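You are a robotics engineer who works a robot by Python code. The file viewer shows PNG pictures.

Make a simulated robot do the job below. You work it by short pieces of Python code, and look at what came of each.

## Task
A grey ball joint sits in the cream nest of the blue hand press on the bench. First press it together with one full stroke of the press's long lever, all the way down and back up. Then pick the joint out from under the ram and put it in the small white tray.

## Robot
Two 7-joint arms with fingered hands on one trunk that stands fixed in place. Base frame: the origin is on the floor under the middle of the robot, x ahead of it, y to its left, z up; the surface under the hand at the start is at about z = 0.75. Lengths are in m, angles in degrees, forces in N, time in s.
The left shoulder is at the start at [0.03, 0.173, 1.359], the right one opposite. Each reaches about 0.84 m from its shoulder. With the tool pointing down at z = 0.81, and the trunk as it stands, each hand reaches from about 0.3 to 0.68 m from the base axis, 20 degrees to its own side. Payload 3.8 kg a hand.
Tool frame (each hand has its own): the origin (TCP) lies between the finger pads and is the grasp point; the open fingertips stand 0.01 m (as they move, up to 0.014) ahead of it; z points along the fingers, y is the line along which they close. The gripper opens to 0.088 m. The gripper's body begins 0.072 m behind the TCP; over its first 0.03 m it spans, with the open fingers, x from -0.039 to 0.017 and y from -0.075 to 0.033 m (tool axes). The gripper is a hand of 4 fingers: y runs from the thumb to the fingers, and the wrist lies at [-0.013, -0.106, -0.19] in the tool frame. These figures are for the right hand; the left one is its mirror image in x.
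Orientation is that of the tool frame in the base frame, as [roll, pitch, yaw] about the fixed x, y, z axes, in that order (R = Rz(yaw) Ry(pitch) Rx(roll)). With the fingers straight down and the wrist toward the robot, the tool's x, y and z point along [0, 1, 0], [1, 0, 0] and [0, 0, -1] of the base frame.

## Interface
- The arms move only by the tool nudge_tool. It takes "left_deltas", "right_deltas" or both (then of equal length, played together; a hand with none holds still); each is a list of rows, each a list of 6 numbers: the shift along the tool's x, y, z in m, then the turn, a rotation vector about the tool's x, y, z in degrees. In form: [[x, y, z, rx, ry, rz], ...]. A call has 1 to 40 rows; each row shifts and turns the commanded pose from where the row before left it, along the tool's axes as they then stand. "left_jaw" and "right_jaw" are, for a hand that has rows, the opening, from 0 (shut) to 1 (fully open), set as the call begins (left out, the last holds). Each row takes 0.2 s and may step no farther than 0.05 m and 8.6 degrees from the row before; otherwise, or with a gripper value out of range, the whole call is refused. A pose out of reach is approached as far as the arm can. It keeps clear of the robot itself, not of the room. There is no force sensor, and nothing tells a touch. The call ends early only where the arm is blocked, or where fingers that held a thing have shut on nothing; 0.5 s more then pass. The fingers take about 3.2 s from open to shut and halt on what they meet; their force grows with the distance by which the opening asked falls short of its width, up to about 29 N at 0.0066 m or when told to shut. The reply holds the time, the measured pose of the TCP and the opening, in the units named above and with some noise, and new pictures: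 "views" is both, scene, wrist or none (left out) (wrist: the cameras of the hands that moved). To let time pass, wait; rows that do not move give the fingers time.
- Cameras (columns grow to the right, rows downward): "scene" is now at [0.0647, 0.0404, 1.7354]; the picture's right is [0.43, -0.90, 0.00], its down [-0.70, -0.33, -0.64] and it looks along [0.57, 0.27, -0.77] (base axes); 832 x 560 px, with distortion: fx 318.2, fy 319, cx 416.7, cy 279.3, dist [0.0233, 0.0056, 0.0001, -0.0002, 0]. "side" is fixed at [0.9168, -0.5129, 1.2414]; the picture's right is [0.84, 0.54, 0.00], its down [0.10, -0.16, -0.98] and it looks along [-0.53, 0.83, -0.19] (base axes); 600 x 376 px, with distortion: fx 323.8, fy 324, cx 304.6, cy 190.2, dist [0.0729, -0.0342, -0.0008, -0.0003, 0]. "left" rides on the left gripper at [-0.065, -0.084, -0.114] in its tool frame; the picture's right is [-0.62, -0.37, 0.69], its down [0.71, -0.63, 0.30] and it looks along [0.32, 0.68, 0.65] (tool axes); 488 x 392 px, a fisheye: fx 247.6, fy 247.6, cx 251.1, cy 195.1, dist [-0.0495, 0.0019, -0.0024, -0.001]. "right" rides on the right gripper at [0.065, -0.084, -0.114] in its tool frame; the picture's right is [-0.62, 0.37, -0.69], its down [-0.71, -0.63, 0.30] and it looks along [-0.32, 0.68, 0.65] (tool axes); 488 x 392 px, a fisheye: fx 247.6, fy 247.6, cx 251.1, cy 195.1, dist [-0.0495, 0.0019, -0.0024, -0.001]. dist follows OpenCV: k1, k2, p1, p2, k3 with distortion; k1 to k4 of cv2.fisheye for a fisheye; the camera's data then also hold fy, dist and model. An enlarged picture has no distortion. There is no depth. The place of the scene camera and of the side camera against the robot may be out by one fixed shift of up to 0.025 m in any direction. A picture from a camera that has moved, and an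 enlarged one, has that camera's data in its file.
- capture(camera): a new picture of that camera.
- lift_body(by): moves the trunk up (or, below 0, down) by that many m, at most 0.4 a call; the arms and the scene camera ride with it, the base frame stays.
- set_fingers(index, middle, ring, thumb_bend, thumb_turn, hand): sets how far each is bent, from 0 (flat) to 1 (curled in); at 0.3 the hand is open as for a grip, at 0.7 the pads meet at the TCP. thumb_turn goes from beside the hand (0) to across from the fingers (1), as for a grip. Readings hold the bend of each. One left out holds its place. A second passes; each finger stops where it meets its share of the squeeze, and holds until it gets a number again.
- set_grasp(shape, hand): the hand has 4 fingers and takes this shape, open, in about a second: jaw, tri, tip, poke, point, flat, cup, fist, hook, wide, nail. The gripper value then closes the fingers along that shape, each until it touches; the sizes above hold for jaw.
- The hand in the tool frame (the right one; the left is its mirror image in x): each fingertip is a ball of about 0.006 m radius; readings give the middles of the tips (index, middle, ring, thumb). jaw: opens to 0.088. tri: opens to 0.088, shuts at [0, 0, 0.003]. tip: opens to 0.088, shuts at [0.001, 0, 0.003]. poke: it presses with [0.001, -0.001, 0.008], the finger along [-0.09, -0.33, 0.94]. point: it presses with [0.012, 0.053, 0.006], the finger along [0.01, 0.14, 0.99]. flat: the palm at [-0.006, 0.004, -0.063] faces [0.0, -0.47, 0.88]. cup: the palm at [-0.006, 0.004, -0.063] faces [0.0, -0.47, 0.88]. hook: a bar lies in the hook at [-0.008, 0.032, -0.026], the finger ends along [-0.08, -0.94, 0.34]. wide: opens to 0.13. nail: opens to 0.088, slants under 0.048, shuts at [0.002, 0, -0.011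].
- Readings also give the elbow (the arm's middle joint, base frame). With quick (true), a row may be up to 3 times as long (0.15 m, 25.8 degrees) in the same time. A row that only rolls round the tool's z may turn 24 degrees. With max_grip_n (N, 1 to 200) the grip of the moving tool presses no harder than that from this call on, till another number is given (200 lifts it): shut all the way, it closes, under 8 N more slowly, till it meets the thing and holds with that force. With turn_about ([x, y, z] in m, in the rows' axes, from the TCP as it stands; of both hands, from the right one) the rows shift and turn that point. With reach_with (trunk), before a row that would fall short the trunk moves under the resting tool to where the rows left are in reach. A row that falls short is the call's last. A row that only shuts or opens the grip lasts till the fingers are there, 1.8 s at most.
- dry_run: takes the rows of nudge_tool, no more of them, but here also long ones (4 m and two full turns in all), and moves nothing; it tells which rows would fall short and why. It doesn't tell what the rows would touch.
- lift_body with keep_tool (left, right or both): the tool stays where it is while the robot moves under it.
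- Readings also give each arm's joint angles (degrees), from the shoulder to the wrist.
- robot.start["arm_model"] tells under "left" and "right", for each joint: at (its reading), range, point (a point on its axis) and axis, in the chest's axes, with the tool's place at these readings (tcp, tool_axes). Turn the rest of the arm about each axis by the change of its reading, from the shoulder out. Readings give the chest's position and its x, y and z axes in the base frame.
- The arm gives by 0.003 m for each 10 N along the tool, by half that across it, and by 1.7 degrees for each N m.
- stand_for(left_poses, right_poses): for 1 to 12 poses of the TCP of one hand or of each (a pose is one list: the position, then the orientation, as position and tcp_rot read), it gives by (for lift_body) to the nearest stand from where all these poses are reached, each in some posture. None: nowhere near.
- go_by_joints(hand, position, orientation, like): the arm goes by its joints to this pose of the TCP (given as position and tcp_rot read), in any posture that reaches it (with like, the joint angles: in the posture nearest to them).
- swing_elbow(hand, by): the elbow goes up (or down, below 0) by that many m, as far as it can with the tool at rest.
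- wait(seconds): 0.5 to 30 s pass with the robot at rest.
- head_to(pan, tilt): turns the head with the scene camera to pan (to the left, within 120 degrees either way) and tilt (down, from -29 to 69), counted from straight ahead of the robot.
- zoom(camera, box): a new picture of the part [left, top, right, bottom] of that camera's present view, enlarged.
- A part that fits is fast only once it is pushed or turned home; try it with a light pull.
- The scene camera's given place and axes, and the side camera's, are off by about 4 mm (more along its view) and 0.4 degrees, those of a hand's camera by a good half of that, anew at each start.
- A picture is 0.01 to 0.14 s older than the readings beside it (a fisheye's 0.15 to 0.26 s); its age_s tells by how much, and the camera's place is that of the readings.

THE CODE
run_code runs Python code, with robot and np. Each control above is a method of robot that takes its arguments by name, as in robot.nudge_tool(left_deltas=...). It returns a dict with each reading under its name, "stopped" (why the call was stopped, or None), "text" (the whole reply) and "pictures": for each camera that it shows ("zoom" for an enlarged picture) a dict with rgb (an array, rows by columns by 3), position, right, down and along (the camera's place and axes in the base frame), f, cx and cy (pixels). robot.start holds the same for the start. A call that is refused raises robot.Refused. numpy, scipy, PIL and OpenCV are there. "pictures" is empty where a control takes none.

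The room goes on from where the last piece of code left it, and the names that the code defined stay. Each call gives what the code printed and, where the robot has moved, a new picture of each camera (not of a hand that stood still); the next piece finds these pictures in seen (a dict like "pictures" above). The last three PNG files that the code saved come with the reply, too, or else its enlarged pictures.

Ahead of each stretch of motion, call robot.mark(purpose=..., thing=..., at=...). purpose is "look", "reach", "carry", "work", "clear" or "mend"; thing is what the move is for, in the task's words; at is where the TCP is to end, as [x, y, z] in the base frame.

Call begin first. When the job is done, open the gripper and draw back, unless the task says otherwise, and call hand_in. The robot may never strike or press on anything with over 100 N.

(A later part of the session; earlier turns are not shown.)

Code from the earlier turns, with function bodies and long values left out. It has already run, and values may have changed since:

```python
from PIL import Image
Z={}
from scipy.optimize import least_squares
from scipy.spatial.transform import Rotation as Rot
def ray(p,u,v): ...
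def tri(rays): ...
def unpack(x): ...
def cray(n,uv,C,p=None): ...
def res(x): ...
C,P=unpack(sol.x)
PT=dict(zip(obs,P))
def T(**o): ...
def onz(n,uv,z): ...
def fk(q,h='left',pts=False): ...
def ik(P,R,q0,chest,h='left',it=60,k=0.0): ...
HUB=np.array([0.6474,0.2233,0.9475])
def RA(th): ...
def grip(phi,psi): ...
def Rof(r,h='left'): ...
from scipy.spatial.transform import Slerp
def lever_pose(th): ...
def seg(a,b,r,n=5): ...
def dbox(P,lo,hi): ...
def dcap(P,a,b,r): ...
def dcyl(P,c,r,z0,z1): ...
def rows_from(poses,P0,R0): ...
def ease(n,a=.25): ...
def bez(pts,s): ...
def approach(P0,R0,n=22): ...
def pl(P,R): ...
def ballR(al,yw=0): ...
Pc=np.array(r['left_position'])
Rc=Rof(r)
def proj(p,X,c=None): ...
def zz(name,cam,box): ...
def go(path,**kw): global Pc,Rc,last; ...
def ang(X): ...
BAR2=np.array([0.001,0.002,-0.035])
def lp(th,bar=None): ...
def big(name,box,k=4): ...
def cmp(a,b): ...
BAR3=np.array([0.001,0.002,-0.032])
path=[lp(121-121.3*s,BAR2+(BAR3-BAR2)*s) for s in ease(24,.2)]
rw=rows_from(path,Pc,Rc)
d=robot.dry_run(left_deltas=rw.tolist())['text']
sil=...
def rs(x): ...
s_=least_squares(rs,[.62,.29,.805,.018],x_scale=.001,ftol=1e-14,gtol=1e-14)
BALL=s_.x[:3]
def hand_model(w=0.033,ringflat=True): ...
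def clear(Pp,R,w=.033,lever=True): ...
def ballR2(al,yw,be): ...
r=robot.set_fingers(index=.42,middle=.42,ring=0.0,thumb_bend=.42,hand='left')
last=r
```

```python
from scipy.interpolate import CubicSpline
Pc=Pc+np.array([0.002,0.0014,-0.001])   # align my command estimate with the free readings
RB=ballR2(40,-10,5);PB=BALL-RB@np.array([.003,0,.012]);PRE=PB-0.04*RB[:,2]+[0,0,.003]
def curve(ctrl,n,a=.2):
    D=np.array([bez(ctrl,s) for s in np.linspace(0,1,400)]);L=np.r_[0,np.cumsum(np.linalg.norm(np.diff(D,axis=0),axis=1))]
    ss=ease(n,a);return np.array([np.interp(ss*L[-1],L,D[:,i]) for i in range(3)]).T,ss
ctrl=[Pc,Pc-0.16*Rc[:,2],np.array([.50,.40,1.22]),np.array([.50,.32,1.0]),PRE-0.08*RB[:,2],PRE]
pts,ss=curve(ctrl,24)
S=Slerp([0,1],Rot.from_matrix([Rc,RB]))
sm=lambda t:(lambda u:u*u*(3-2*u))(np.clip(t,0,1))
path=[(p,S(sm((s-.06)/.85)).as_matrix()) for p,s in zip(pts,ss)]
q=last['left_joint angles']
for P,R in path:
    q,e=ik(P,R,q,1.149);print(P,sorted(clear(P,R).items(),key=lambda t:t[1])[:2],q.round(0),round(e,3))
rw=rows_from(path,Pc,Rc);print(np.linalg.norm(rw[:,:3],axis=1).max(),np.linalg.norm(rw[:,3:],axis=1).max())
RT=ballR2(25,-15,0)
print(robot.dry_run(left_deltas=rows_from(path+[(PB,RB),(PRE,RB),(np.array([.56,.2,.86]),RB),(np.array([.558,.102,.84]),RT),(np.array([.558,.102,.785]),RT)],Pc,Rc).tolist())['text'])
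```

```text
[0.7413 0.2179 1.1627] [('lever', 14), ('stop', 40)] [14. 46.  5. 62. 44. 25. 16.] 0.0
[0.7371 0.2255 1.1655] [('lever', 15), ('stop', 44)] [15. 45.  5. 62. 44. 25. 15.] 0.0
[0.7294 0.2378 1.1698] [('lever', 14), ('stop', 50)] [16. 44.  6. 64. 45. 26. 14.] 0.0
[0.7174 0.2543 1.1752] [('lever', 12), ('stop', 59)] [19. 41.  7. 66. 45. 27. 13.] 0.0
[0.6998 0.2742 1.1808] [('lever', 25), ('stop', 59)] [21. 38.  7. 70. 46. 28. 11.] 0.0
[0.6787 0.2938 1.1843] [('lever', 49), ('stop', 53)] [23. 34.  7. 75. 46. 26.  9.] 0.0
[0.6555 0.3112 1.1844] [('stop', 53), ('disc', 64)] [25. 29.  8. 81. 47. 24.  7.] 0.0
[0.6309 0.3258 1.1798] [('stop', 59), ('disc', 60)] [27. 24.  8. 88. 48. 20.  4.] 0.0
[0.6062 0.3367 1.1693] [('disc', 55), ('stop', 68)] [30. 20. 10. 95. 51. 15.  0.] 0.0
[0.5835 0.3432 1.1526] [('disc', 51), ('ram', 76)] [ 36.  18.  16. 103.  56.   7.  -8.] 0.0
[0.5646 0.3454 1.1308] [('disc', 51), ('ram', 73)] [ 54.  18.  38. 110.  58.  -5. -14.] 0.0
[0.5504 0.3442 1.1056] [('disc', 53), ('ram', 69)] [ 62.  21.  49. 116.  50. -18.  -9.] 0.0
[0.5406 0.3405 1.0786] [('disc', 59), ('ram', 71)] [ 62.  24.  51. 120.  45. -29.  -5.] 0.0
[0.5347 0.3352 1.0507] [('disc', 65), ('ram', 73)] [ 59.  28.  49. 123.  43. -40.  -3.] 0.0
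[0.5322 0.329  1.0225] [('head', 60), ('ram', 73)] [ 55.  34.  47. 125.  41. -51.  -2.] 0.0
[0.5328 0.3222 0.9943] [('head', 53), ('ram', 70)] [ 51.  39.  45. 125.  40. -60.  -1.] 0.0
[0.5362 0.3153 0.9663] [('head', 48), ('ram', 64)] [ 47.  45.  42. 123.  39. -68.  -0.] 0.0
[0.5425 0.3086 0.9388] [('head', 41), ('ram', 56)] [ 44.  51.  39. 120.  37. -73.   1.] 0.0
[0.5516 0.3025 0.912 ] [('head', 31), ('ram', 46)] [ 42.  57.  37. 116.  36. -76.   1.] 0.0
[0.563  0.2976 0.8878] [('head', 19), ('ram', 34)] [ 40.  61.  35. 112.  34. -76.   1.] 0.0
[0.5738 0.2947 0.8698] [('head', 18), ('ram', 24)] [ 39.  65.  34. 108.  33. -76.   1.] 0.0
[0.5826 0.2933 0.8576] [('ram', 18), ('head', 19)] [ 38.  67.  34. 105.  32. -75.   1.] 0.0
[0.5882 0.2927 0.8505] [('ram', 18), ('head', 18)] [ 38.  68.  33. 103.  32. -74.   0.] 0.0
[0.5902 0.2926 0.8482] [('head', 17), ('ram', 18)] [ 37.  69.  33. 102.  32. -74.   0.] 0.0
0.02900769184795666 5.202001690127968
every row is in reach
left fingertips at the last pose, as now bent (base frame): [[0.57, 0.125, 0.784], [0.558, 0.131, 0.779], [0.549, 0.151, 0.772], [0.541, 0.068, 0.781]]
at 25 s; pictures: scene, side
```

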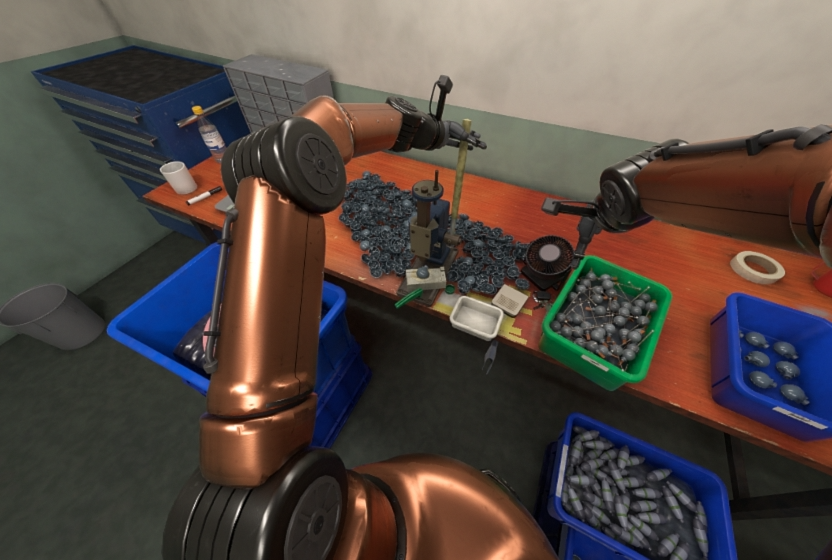

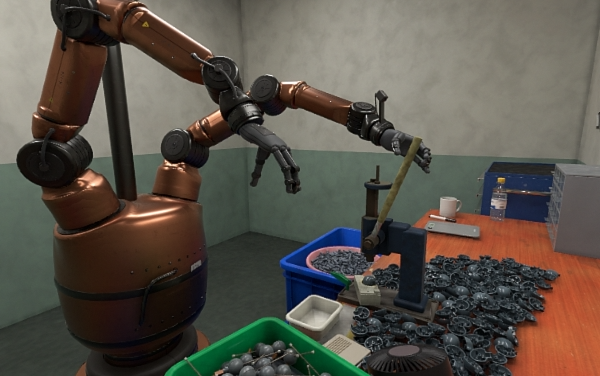

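```python
robot.mark(purpose='reach',thing="the grey ball joint",at=PB.tolist())
r=go(path)
zz('l6','left',[170,150,350,330]);zz('d9','side',[335,235,400,310]);zz('s10','scene',[375,225,472,300])
```

```text
stopped None t 30.7 pos [0.588  0.2925 0.849 ] err [-0.0022 -0.0001  0.0008] rot err [0.09 0.01 0.09]
0.0589 [0.42, 0.42, 0.0, 0.46, 1.0] [[-0.0054, 0.0375, 0.0042], [0.0084, 0.0358, 0.0037], [0.0269, 0.0822, -0.0204], [0.008, -0.0358, 0.0026]] [36.1, 67.8, 31.1, 102.3, 32.7, -73.1, 2.0] [0.0007, 0.0002, 1.1499]
at 31 s; pictures: scene, left, side, l6.png, d9.png, s10.png
```

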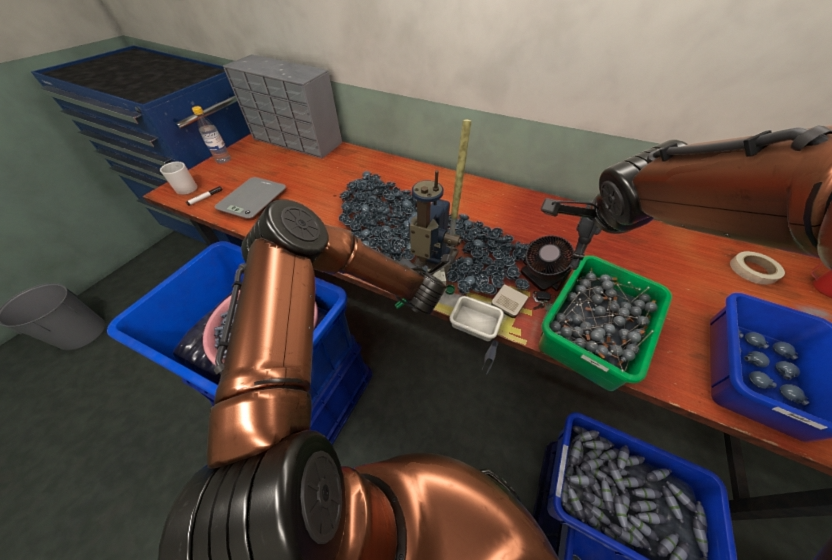

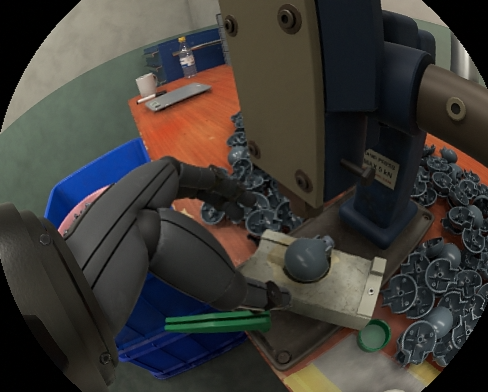

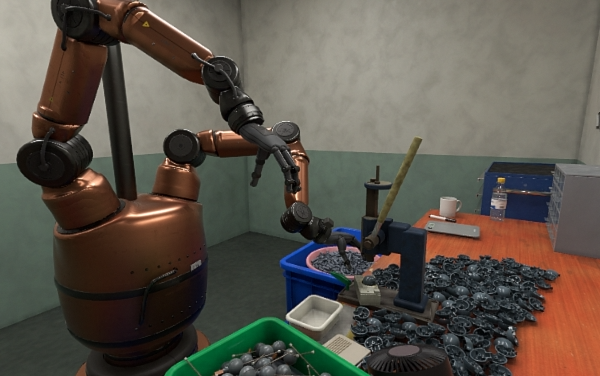

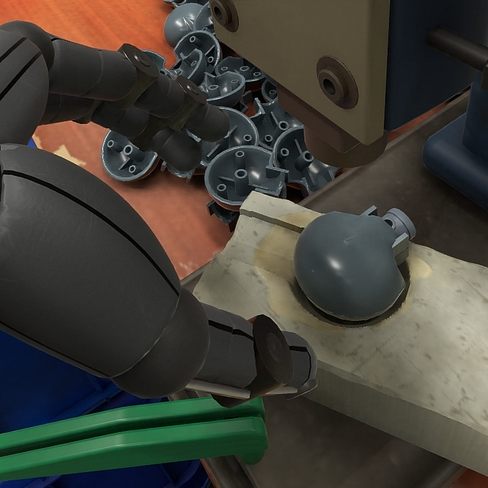

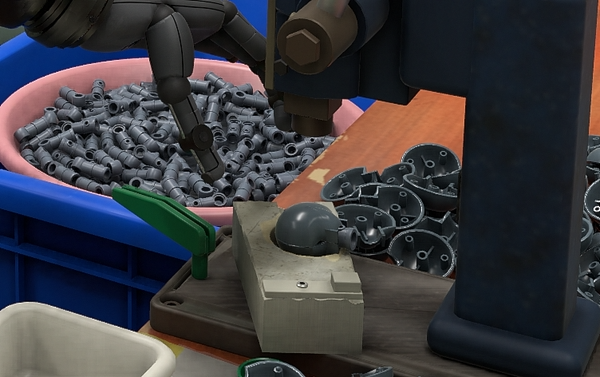

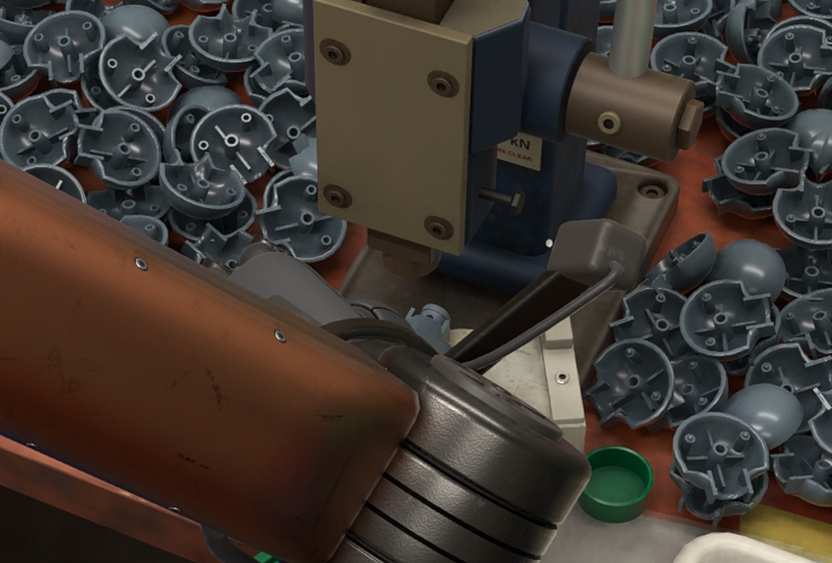

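```python
from PIL import ImageDraw
Pm=np.array(last['left_position']);Rm=Rof(last);tips=np.array(last['left_fingertips'])@Rm.T+Pm
zz('d9','side',[350,255,392,310]);zz('r5','right',[0,70,66,145]);zz('l7','left',[235,215,395,335])
def sph(p,c,X,rad):
    o=np.array(p['position'])+C[c][0];d=X-o;L=np.linalg.norm(d);d/=L;a=np.cross(d,[0,0,1.]);a/=np.linalg.norm(a);b=np.cross(d,a)
    t=np.linspace(0,2*np.pi,25)[:,None];rr=rad/np.sqrt(1-(rad/L)**2)
    return proj(p,X+rr*(np.cos(t)*a+np.sin(t)*b),c)
def over(n,items,k=2):
    im=Image.fromarray(Z[n]['rgb']);im=im.resize((im.width*k,im.height*k),Image.LANCZOS).point(lambda v:255*(v/255)**.7);d=ImageDraw.Draw(im)
    for X,rad in items:
        for u,v in (sph(Z[n],n[0],np.array(X),rad)+.5)*k-.5: d.ellipse([u-1,v-1,u+1,v+1],fill='red')
    im.save('o_'+n+'.png')
NC=[(.566,.3125,.801),(.615,.3425,.801),(.625,.2185,.801)]
for n in('d9','r5','l7'): over(n,[(BALL,.0185)]+[(t,.006) for t in tips]+[(c,.0003) for c in NC+[PT['nscrew']]])
print(Z['l7']['position']-Rm@np.array([-.0648,-.0838,-.1137]),Pm)
```

```text
[0.5896 0.2913 0.8482] [0.588  0.2925 0.849 ]
at 31 s; pictures: o_d9.png, o_r5.png, o_l7.png
```

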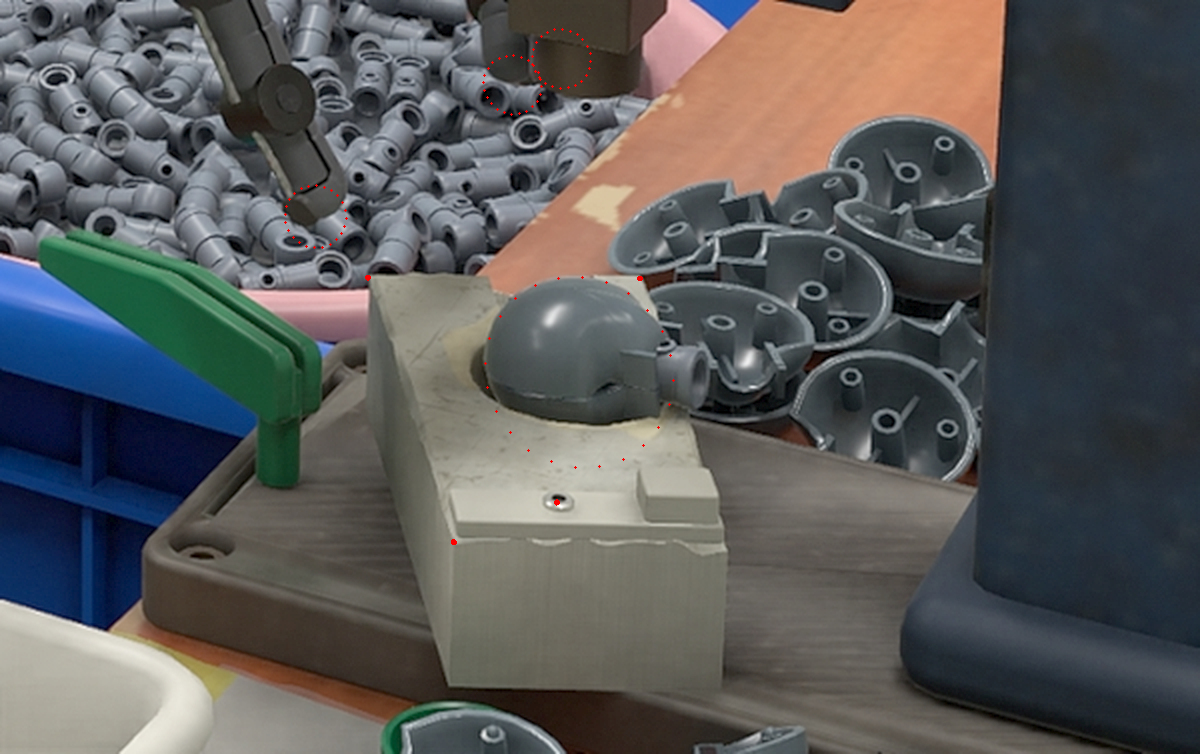

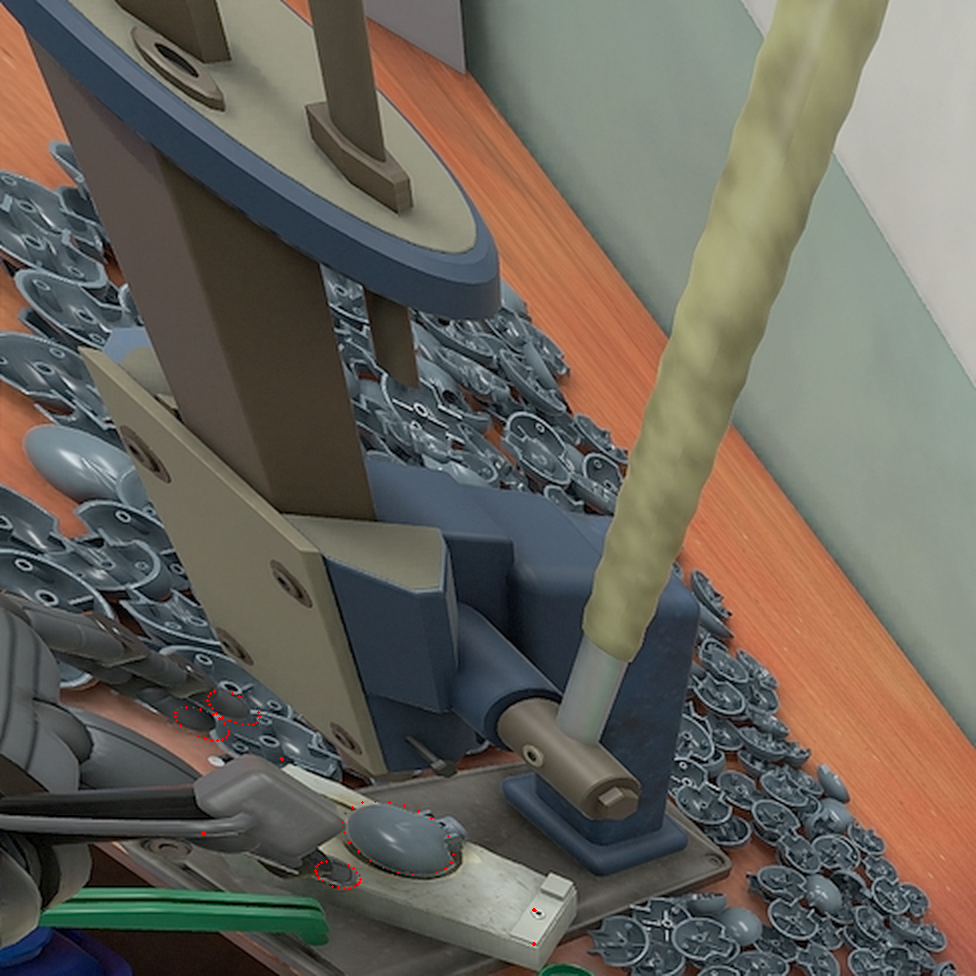

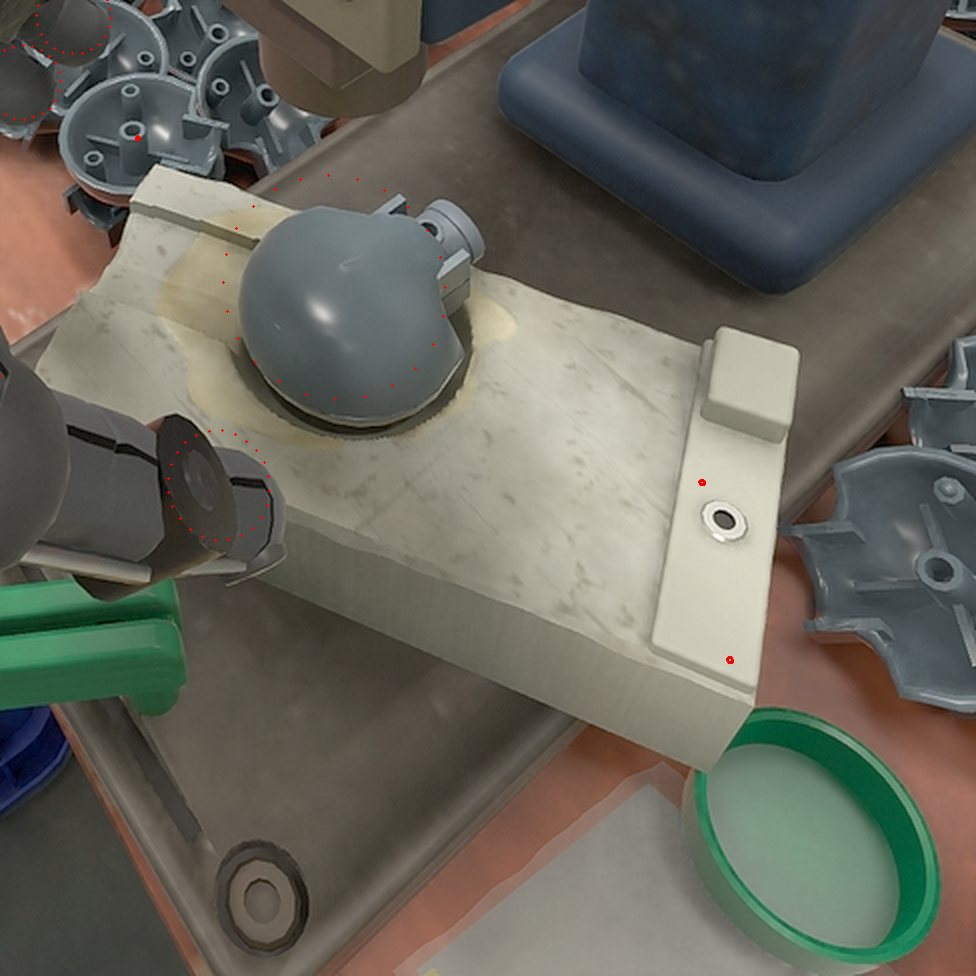

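```python
h=lambda u,v:((u+.5)/2-.5,(v+.5)/2-.5)
F=[(PT['nscrew'],'l7',h(724,520)),(np.array(NC[1]),'l7',h(157,166)),(np.array(NC[2]),'l7',h(753,706)),(BALL,'l7',h(352,317)),(PT['bfr'],'l7',h(262,897)),
   (PT['pbr'],'l6',(333,85)),(PT['pbl'],'l6',(222,11))]
Z['lraw']=seen['left']
F+=[(PT['ptr'],'lraw',(288,18)),(PT['ptl'],'lraw',(229,26)),(PT['set'],'lraw',(456,108))]
camT=np.array([-.0648,-.0838,-.1137])
rays=[(X,-cray(n,uv,C)[1]) for X,n,uv in F]
O,e=tri(rays);print('cam',O,e,'TCP',O-Rm@camT,'delta',O-Rm@camT-Pm)
def rs(x): return np.concatenate([np.cross(X-x[:3],Rot.from_rotvec(x[3:]).apply(d))/.0006 for X,d in rays]+[x[3:]/np.radians(.5)])
s_=least_squares(rs,np.r_[O,0,0,0]);print(s_.x[:3],np.degrees(s_.x[3:]),'delta',s_.x[:3]-Rot.from_rotvec(s_.x[3:]).apply(Rm@camT)-Pm)
for nm,i,a,b in(('thumb',3,h(318,186),(287,361)),('middle',1,h(509,54),(183,152))):
    X,e=tri([cray('d9',a,C),(O,cray('l6',b,C)[1])]);print(nm,X,e,X-tips[i])
zz('r6','right',[0,95,45,140]);over('r6',[(t,.006) for t in tips])
zz('d14','side',[330,235,372,285]);over('d14',[(t,.006) for t in tips])
```

```text
cam [0.5491 0.2065 0.9746] [0.0005 0.0008 0.0003 0.0005 0.0002 0.0004 0.0007 0.0012 0.0007 0.0015] TCP [0.5888 0.2955 0.8536] delta [0.0008 0.003  0.0046]
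[0.5502 0.2066 0.975 ] [-0.0981  0.3234  0.2245] delta [0.0008 0.0031 0.0046]
thumb [0.5766 0.2605 0.8442] [0.0004 0.0004] [-0.0008  0.0017  0.0054]
middle [0.5884 0.3322 0.8494] [0.0004 0.0004] [-0.002   0.0032  0.0055]
at 31 s; pictures: o_r6.png, d14.png, o_d14.png
```

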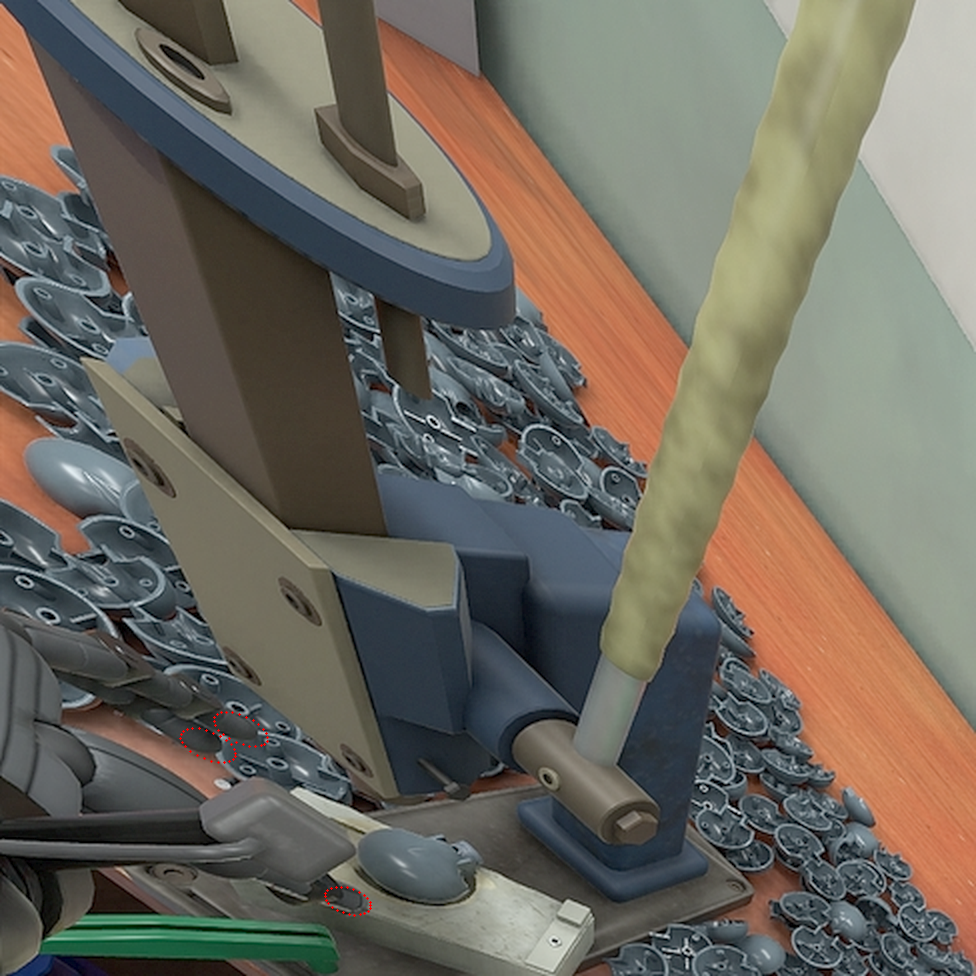

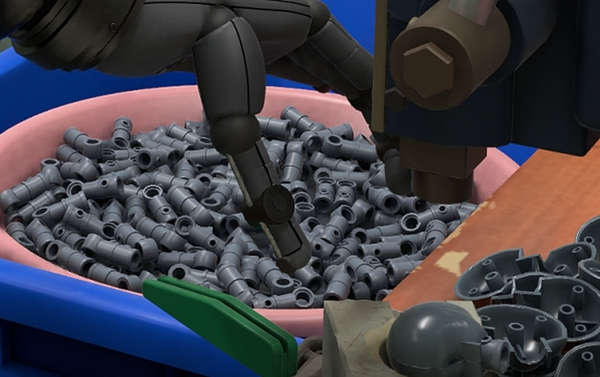

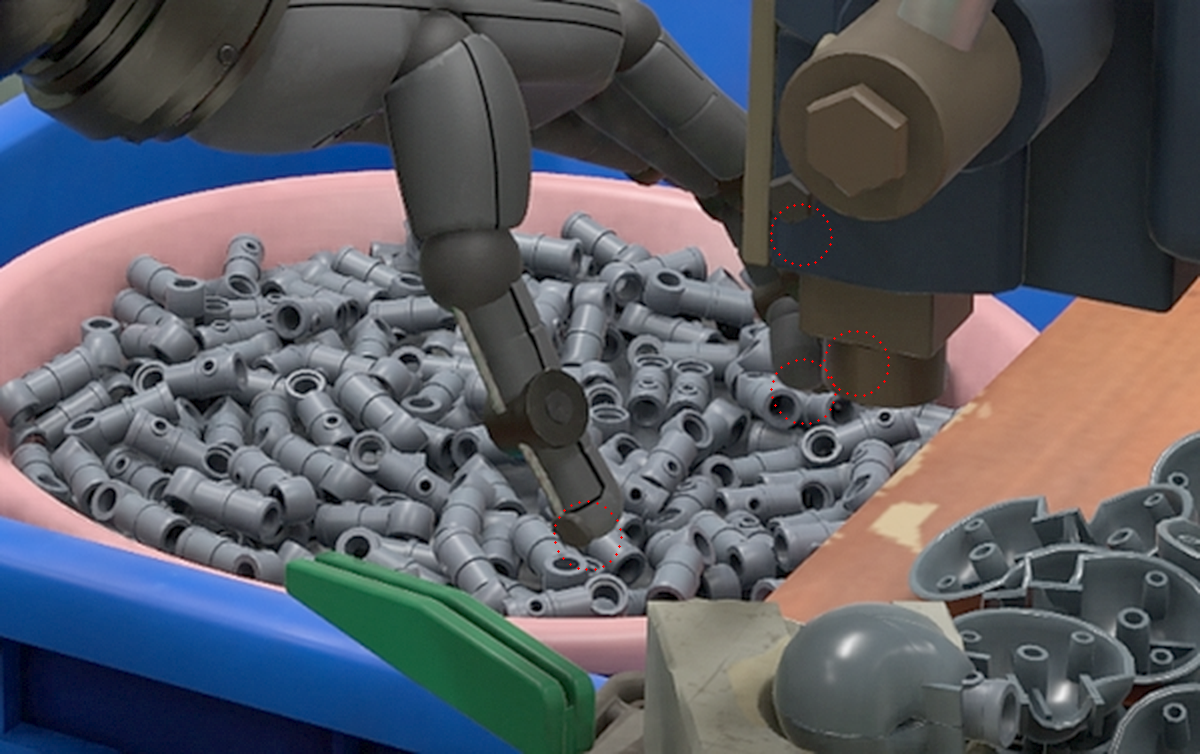

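```python
DEL=np.array([0,0.0028,0.005]);Pc=Pm+DEL
BALL=np.array([.621,.2905,.8045])
RB=ballR2(40,-10,2.5);PB=BALL-RB@np.array([.005,0,.0108])
print(PB,np.array(last['left_fingertips'])@RB.T+PB,clear(PB,RB))
pts,ss=curve([Pc,PB-0.012*RB[:,2]+[0,0,.004],PB],6,.35);S=Slerp([0,1],Rot.from_matrix([Rc,RB]))
robot.mark(purpose='reach',thing="the grey ball joint",at=(PB-DEL).tolist())
r=go([(p,S(min(1,s)).as_matrix()) for p,s in zip(pts,ss)],max_grip_n=14)
Pm=np.array(last['left_position']);Rm=Rof(last);tips=np.array(last['left_fingertips'])@Rm.T+Pc
zz('d9','side',[350,255,392,310]);zz('r4','right',[15,92,66,145]);zz('l7','left',[200,180,340,320])
for n in('d9','r4','l7'): over(n,[(t,.006) for t in tips])
```

```text
[0.6178 0.2905 0.816 ] [[0.6311 0.3262 0.8179]
 [0.6201 0.3268 0.8093]
 [0.5989 0.3773 0.8179]
 [0.6073 0.2564 0.8073]] {'stop': 103, 'disc': 113, 'ram': 14, 'head': 13, 'hub': 29, 'screw': 42, 'col': 57, 'clamp': 28, 'lever': 40}
stopped None t 32.4 pos [0.6175 0.2865 0.8114] err [-0.0003 -0.004  -0.0046] rot err [0.16 0.05 0.01]
0.0605 [0.42, 0.42, 0.0, 0.45, 1.0] [[-0.0054, 0.0375, 0.0042], [0.0084, 0.0358, 0.0037], [0.0269, 0.0822, -0.0204], [0.0058, -0.0379, 0.0017]] [34.1, 74.7, 30.0, 90.9, 32.7, -67.2, 0.5] [0.0007, 0.0002, 1.1499]
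at 32 s; pictures: scene, left, side, o_d9.png, o_r4.png, o_l7.png
```

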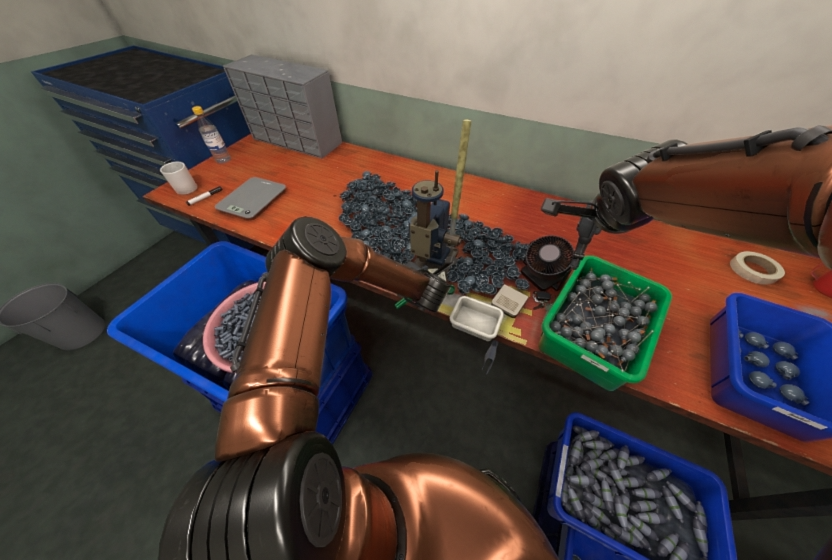

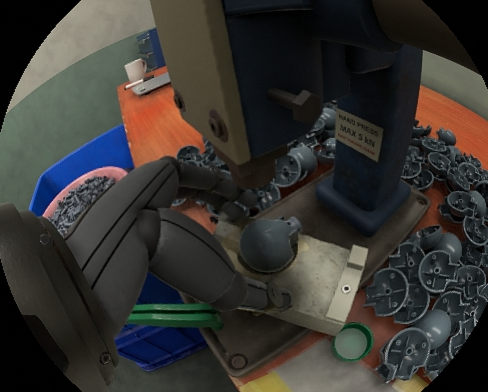

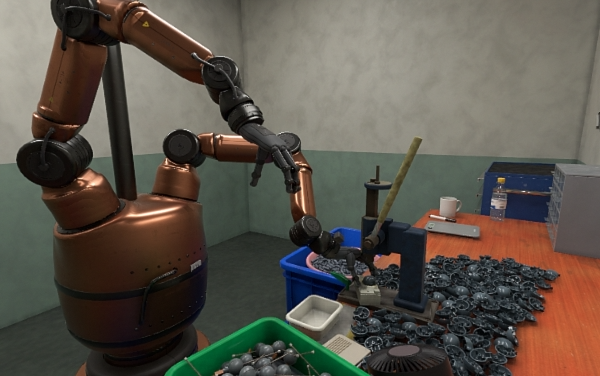

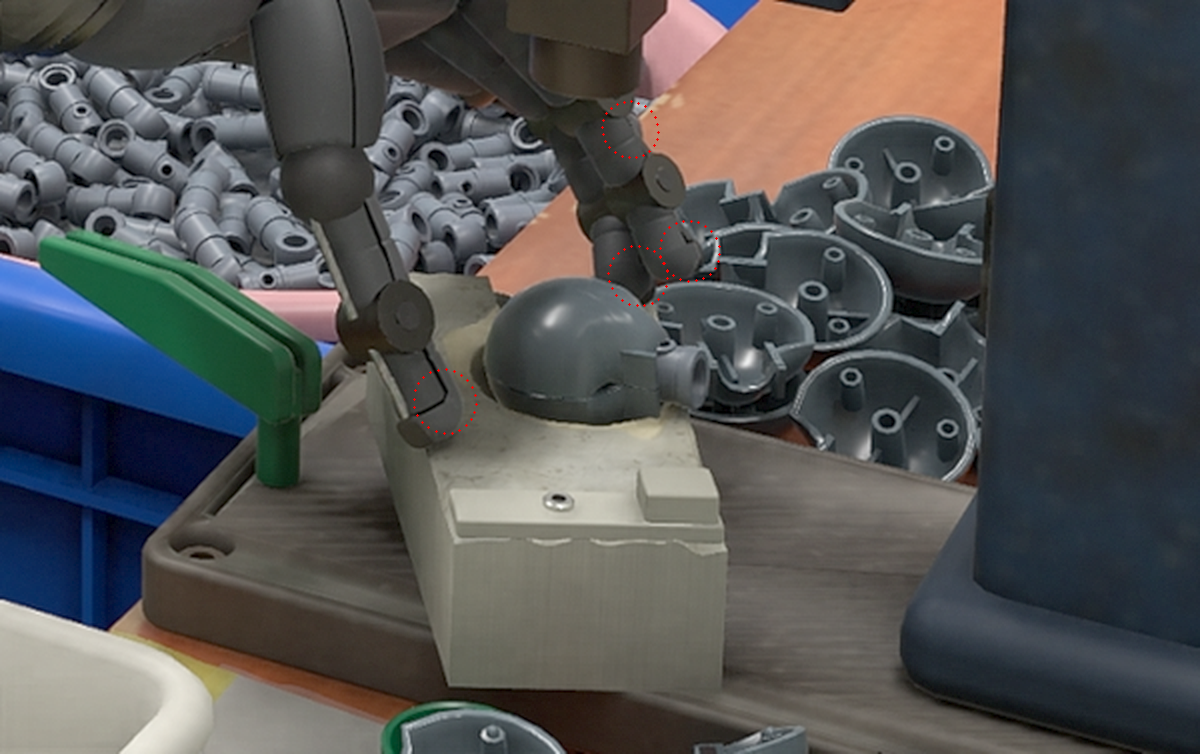

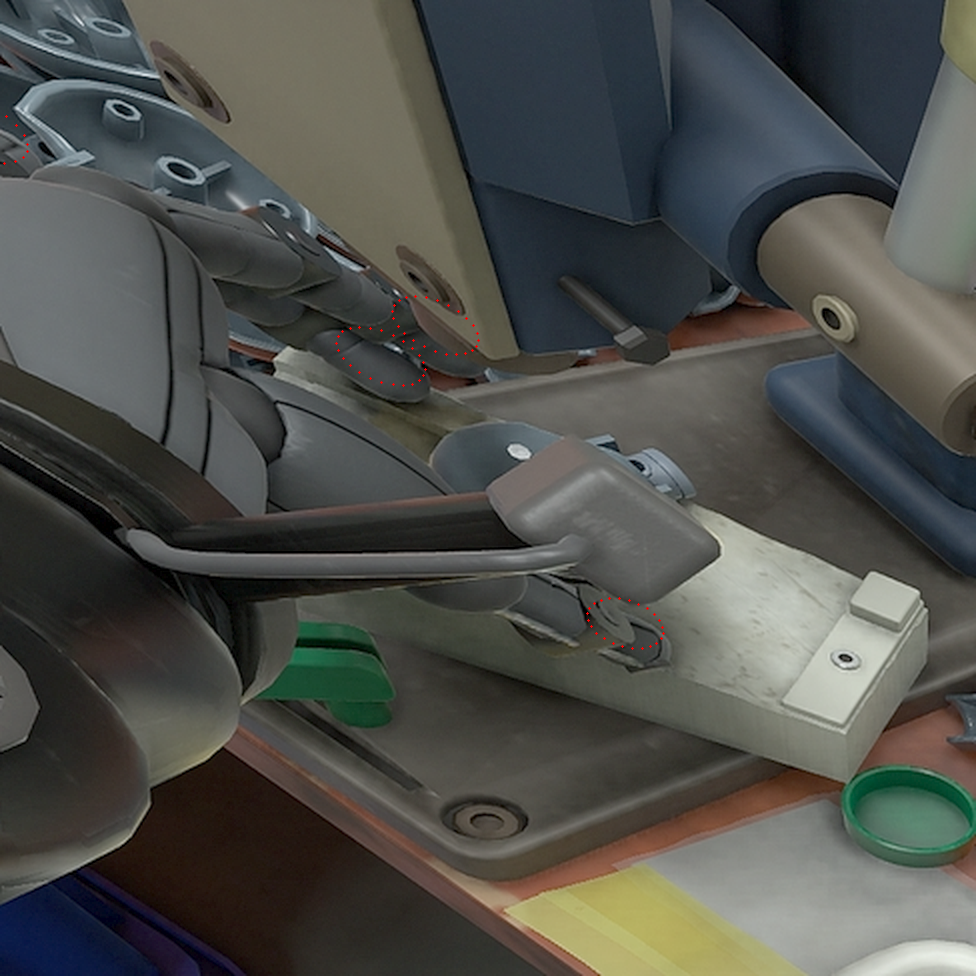

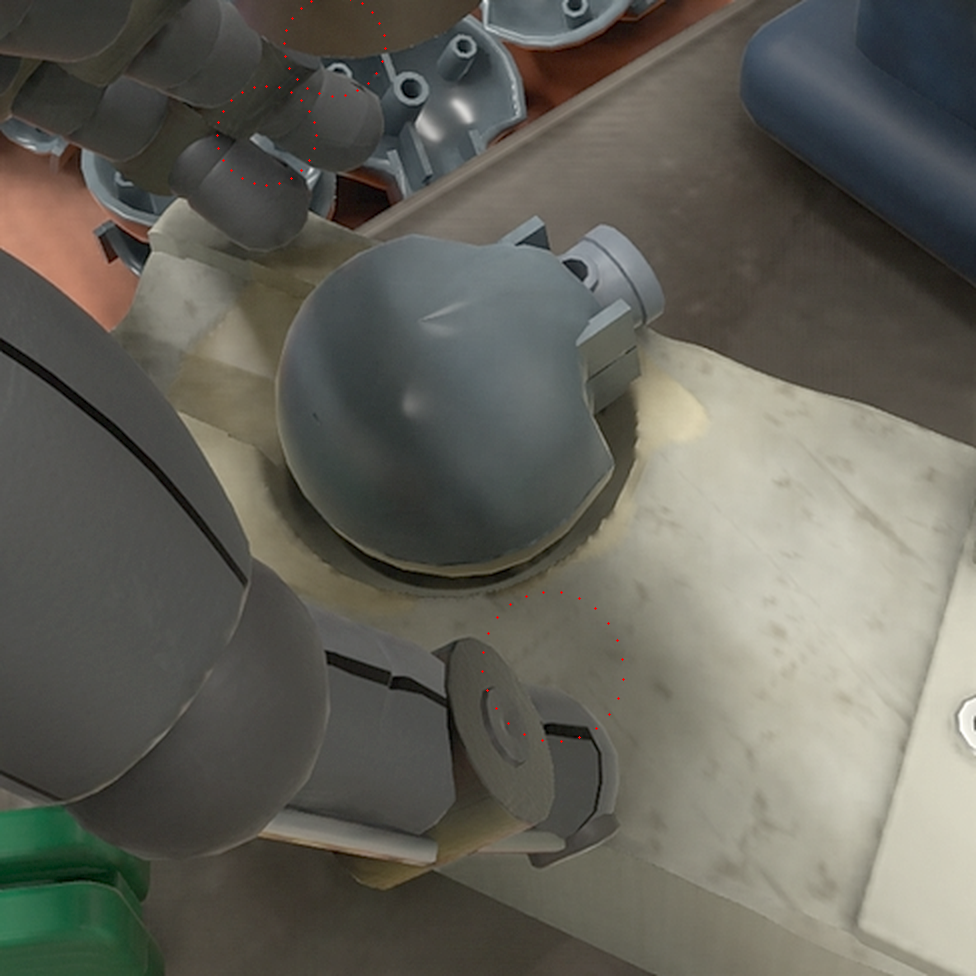

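```python
r=robot.set_fingers(index=.68,middle=.68,thumb_bend=.68,hand='left');last=r
print({k:v for k,v in r.items() if k.startswith('left') or k in('time_s','stopped')})
zz('d9','side',[350,255,392,310]);zz('r4','right',[15,92,66,145]);zz('l7','left',[200,180,340,320])
for n in('d9','r4','l7'): over(n,[])
```

```text
{'stopped': None, 'time_s': 33.7, 'left_position': [0.6177, 0.2864, 0.8112], 'left_tcp_rot': [176.6, 40.0, 167.7], 'left_grip_width': 0.0254, 'left_shape': 'fingers', 'left_bend': [0.51, 0.52, 0.0, 0.65, 1.0], 'left_fingertips': [[-0.0055, 0.0235, 0.0059], [0.0099, 0.0228, 0.0058], [0.0269, 0.0822, -0.0204], [-0.002, -0.0158, 0.0035]], 'left_joint angles': [34.1, 74.7, 29.9, 90.9, 32.7, -67.3, 0.5], 'left_elbow': [0.304, 0.3475, 1.1453]}
at 34 s; pictures: scene, left, side, o_d9.png, o_r4.png, o_l7.png
```

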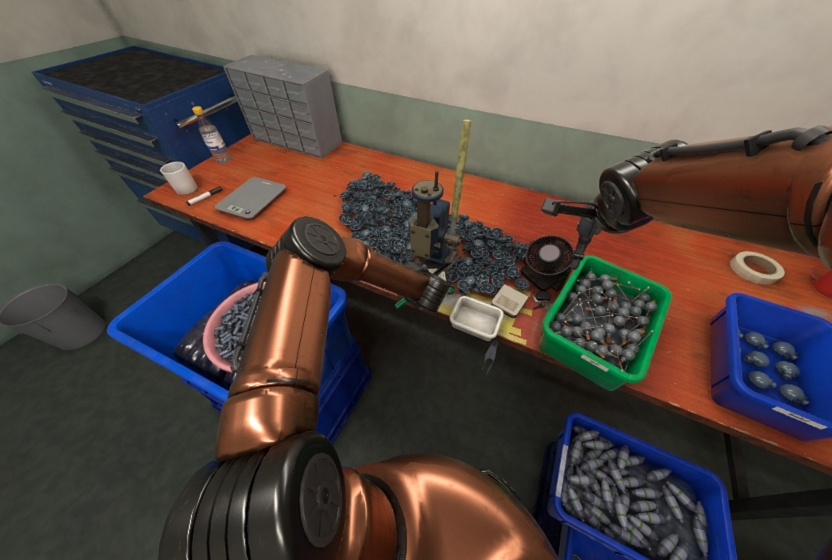

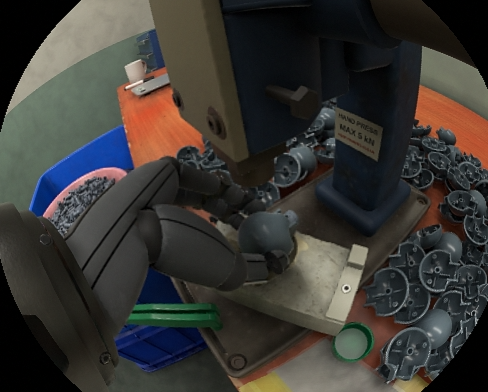

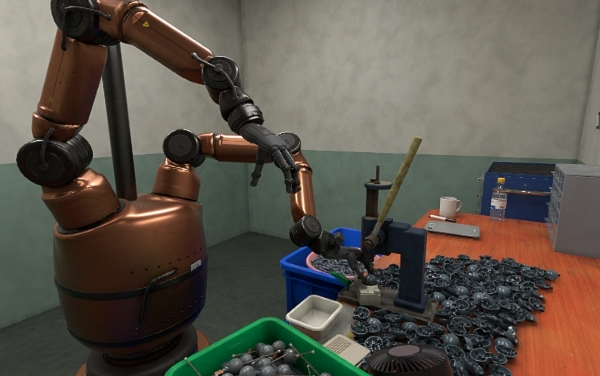

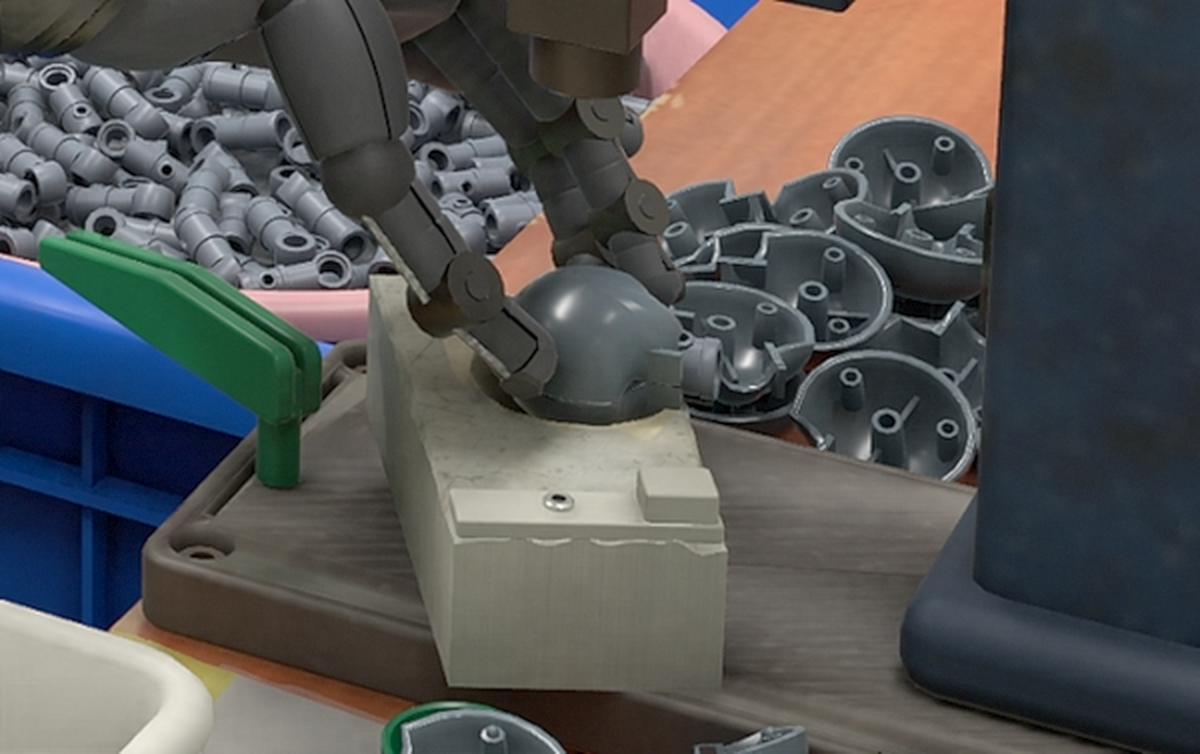

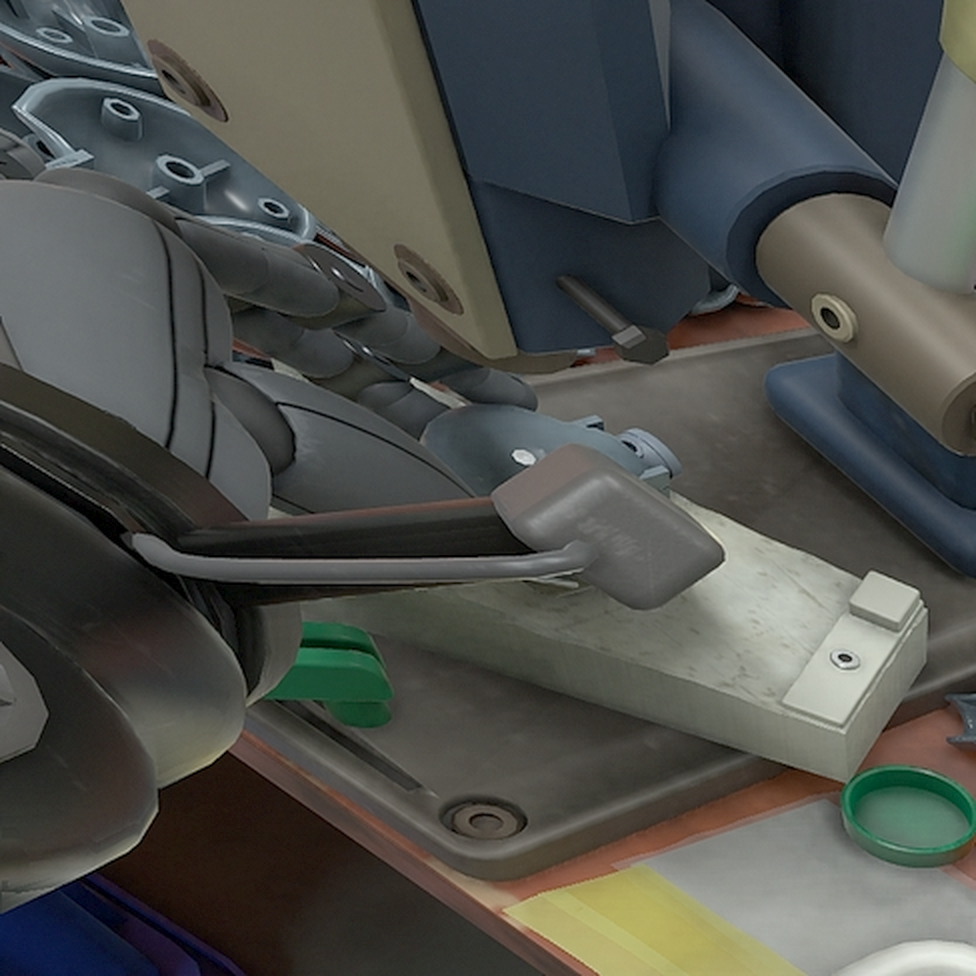

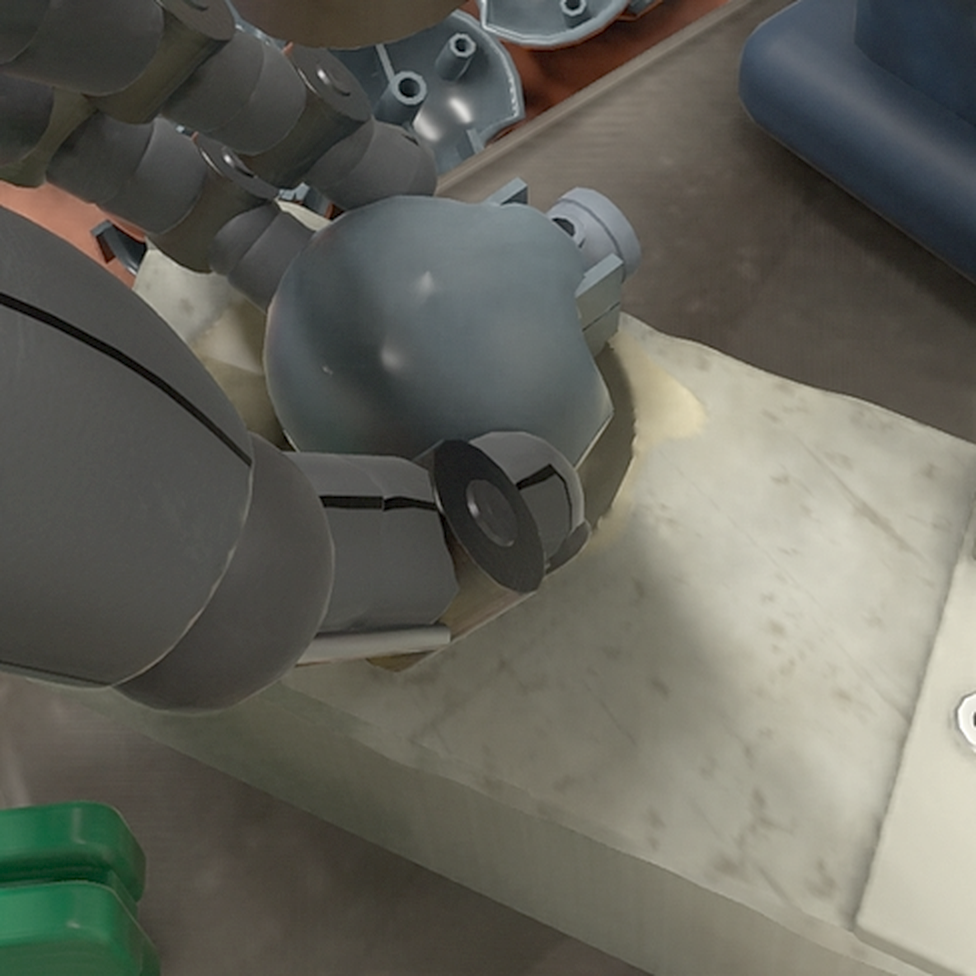

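```python
def cr(n,uv):
    o,d=cray(n,uv,C)
    return (Ocam,d) if n[0]=='l' else (o,d)
Z['lraw']=seen['left']
F=[(PT['nscrew'],'lraw',(346,288)),(PT['bfr'],'lraw',(237,361)),(PT['pbr'],'lraw',(216,122)),(PT['pbl'],'lraw',(178,99)),(np.array(NC[2]),'lraw',(343,326))]
Ocam,e=tri([(X,-cray(n,uv,C)[1]) for X,n,uv in F]);Rm=Rof(last);Pt=Ocam-Rm@camT;print(Pt,e,Pc)
def fitball(sil,x0,rad=None):
    f=lambda x:[np.linalg.norm(np.cross(x[:3]-o,d))-(rad or x[3]) for n in sil for o,d in [cr(n,h(*uv)) for uv in sil[n]]]
    s=least_squares(f,[*x0,.018],x_scale=.001,ftol=1e-14,gtol=1e-14);return s.x,np.abs(s.fun).max()
x,e=fitball({'l7':[(265,350),(277,285),(315,233),(365,203),(275,420),(292,447),(604,440),(580,475)],'d9':[(590,265),(550,274),(520,297),(630,273),(660,298)]},BALL)
print(x,e,'in tool',Rm.T@(x[:3]-Pt))
for nm,a,b in(('thumb',(526,366),(512,500)),('index',(655,277),(385,172))):
    X,e=tri([cr('d9',h(*a)),cr('l7',h(*b))]);print(nm,X,e,Rm.T@(X-Pt),'from ball',X-x[:3],np.linalg.norm(X-x[:3]))
X,e=tri([cr('r4',h(430,428)),cr('l7',h(292,268))]);print('middle',X,e,Rm.T@(X-Pt),X-x[:3],np.linalg.norm(X-x[:3]))
```

```text
[0.6195 0.2899 0.8137] [0.0003 0.0004 0.0011 0.001  0.0011] [0.6178 0.2905 0.816 ]
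[0.6235 0.2951 0.8042 0.0192] 0.0009907800014681 in tool [0.004  0.0053 0.0094]
thumb [0.6175 0.2723 0.8117] [0.0003 0.0003] [-0.0001 -0.0178  0.0016] from ball [-0.0059 -0.0228  0.0076] 0.024729850303522004
index [0.6291 0.3117 0.8175] [0.0001 0.0001] [-0.0061  0.0232  0.0015] from ball [0.0057 0.0166 0.0133] 0.022016407693235304
middle [0.6108 0.3002 0.8235] [0.0014 0.0014] [ 0.002   0.0091 -0.0139] [-0.0127  0.0052  0.0193] 0.023666626108683888
at 34 s; pictures: none, as the robot has not moved
```

```python
TRAY=np.array([.5585,.1015,.7665])
robot.mark(purpose='carry',thing="the grey ball joint",at=[.556,.097,.793])
P1=Pc+np.array([-.007,-.002,.016]);pts,ss=curve([Pc,Pc+[0,-.001,.009],P1],5,.35);print([clear(p,Rc,.024)['head'] for p in pts])
r=go([(p,Rc) for p in pts])
zz('d9','side',[350,255,392,310]);zz('l7','left',[200,180,340,320]);zz('r7','right',[25,165,105,255])
for n in('d9','l7'): over(n,[])
```

```text
[12, 10, 9, 9, 9]
stopped None t 35.0 pos [0.6111 0.2858 0.827 ] err [ 0.0003 -0.0027 -0.005 ] rot err [0.03 0.15 0.09]
0.0246 [0.51, 0.52, 0.0, 0.65, 1.0] [[-0.0069, 0.0246, 0.0051], [0.0098, 0.024, 0.0063], [0.0269, 0.0822, -0.0204], [-0.001, -0.0154, 0.0025]] [34.3, 71.9, 30.5, 94.7, 33.8, -68.7, 0.8] [0.0007, 0.0002, 1.1499]
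at 35 s; pictures: scene, left, side, r7.png, o_d9.png, o_l7.png
```

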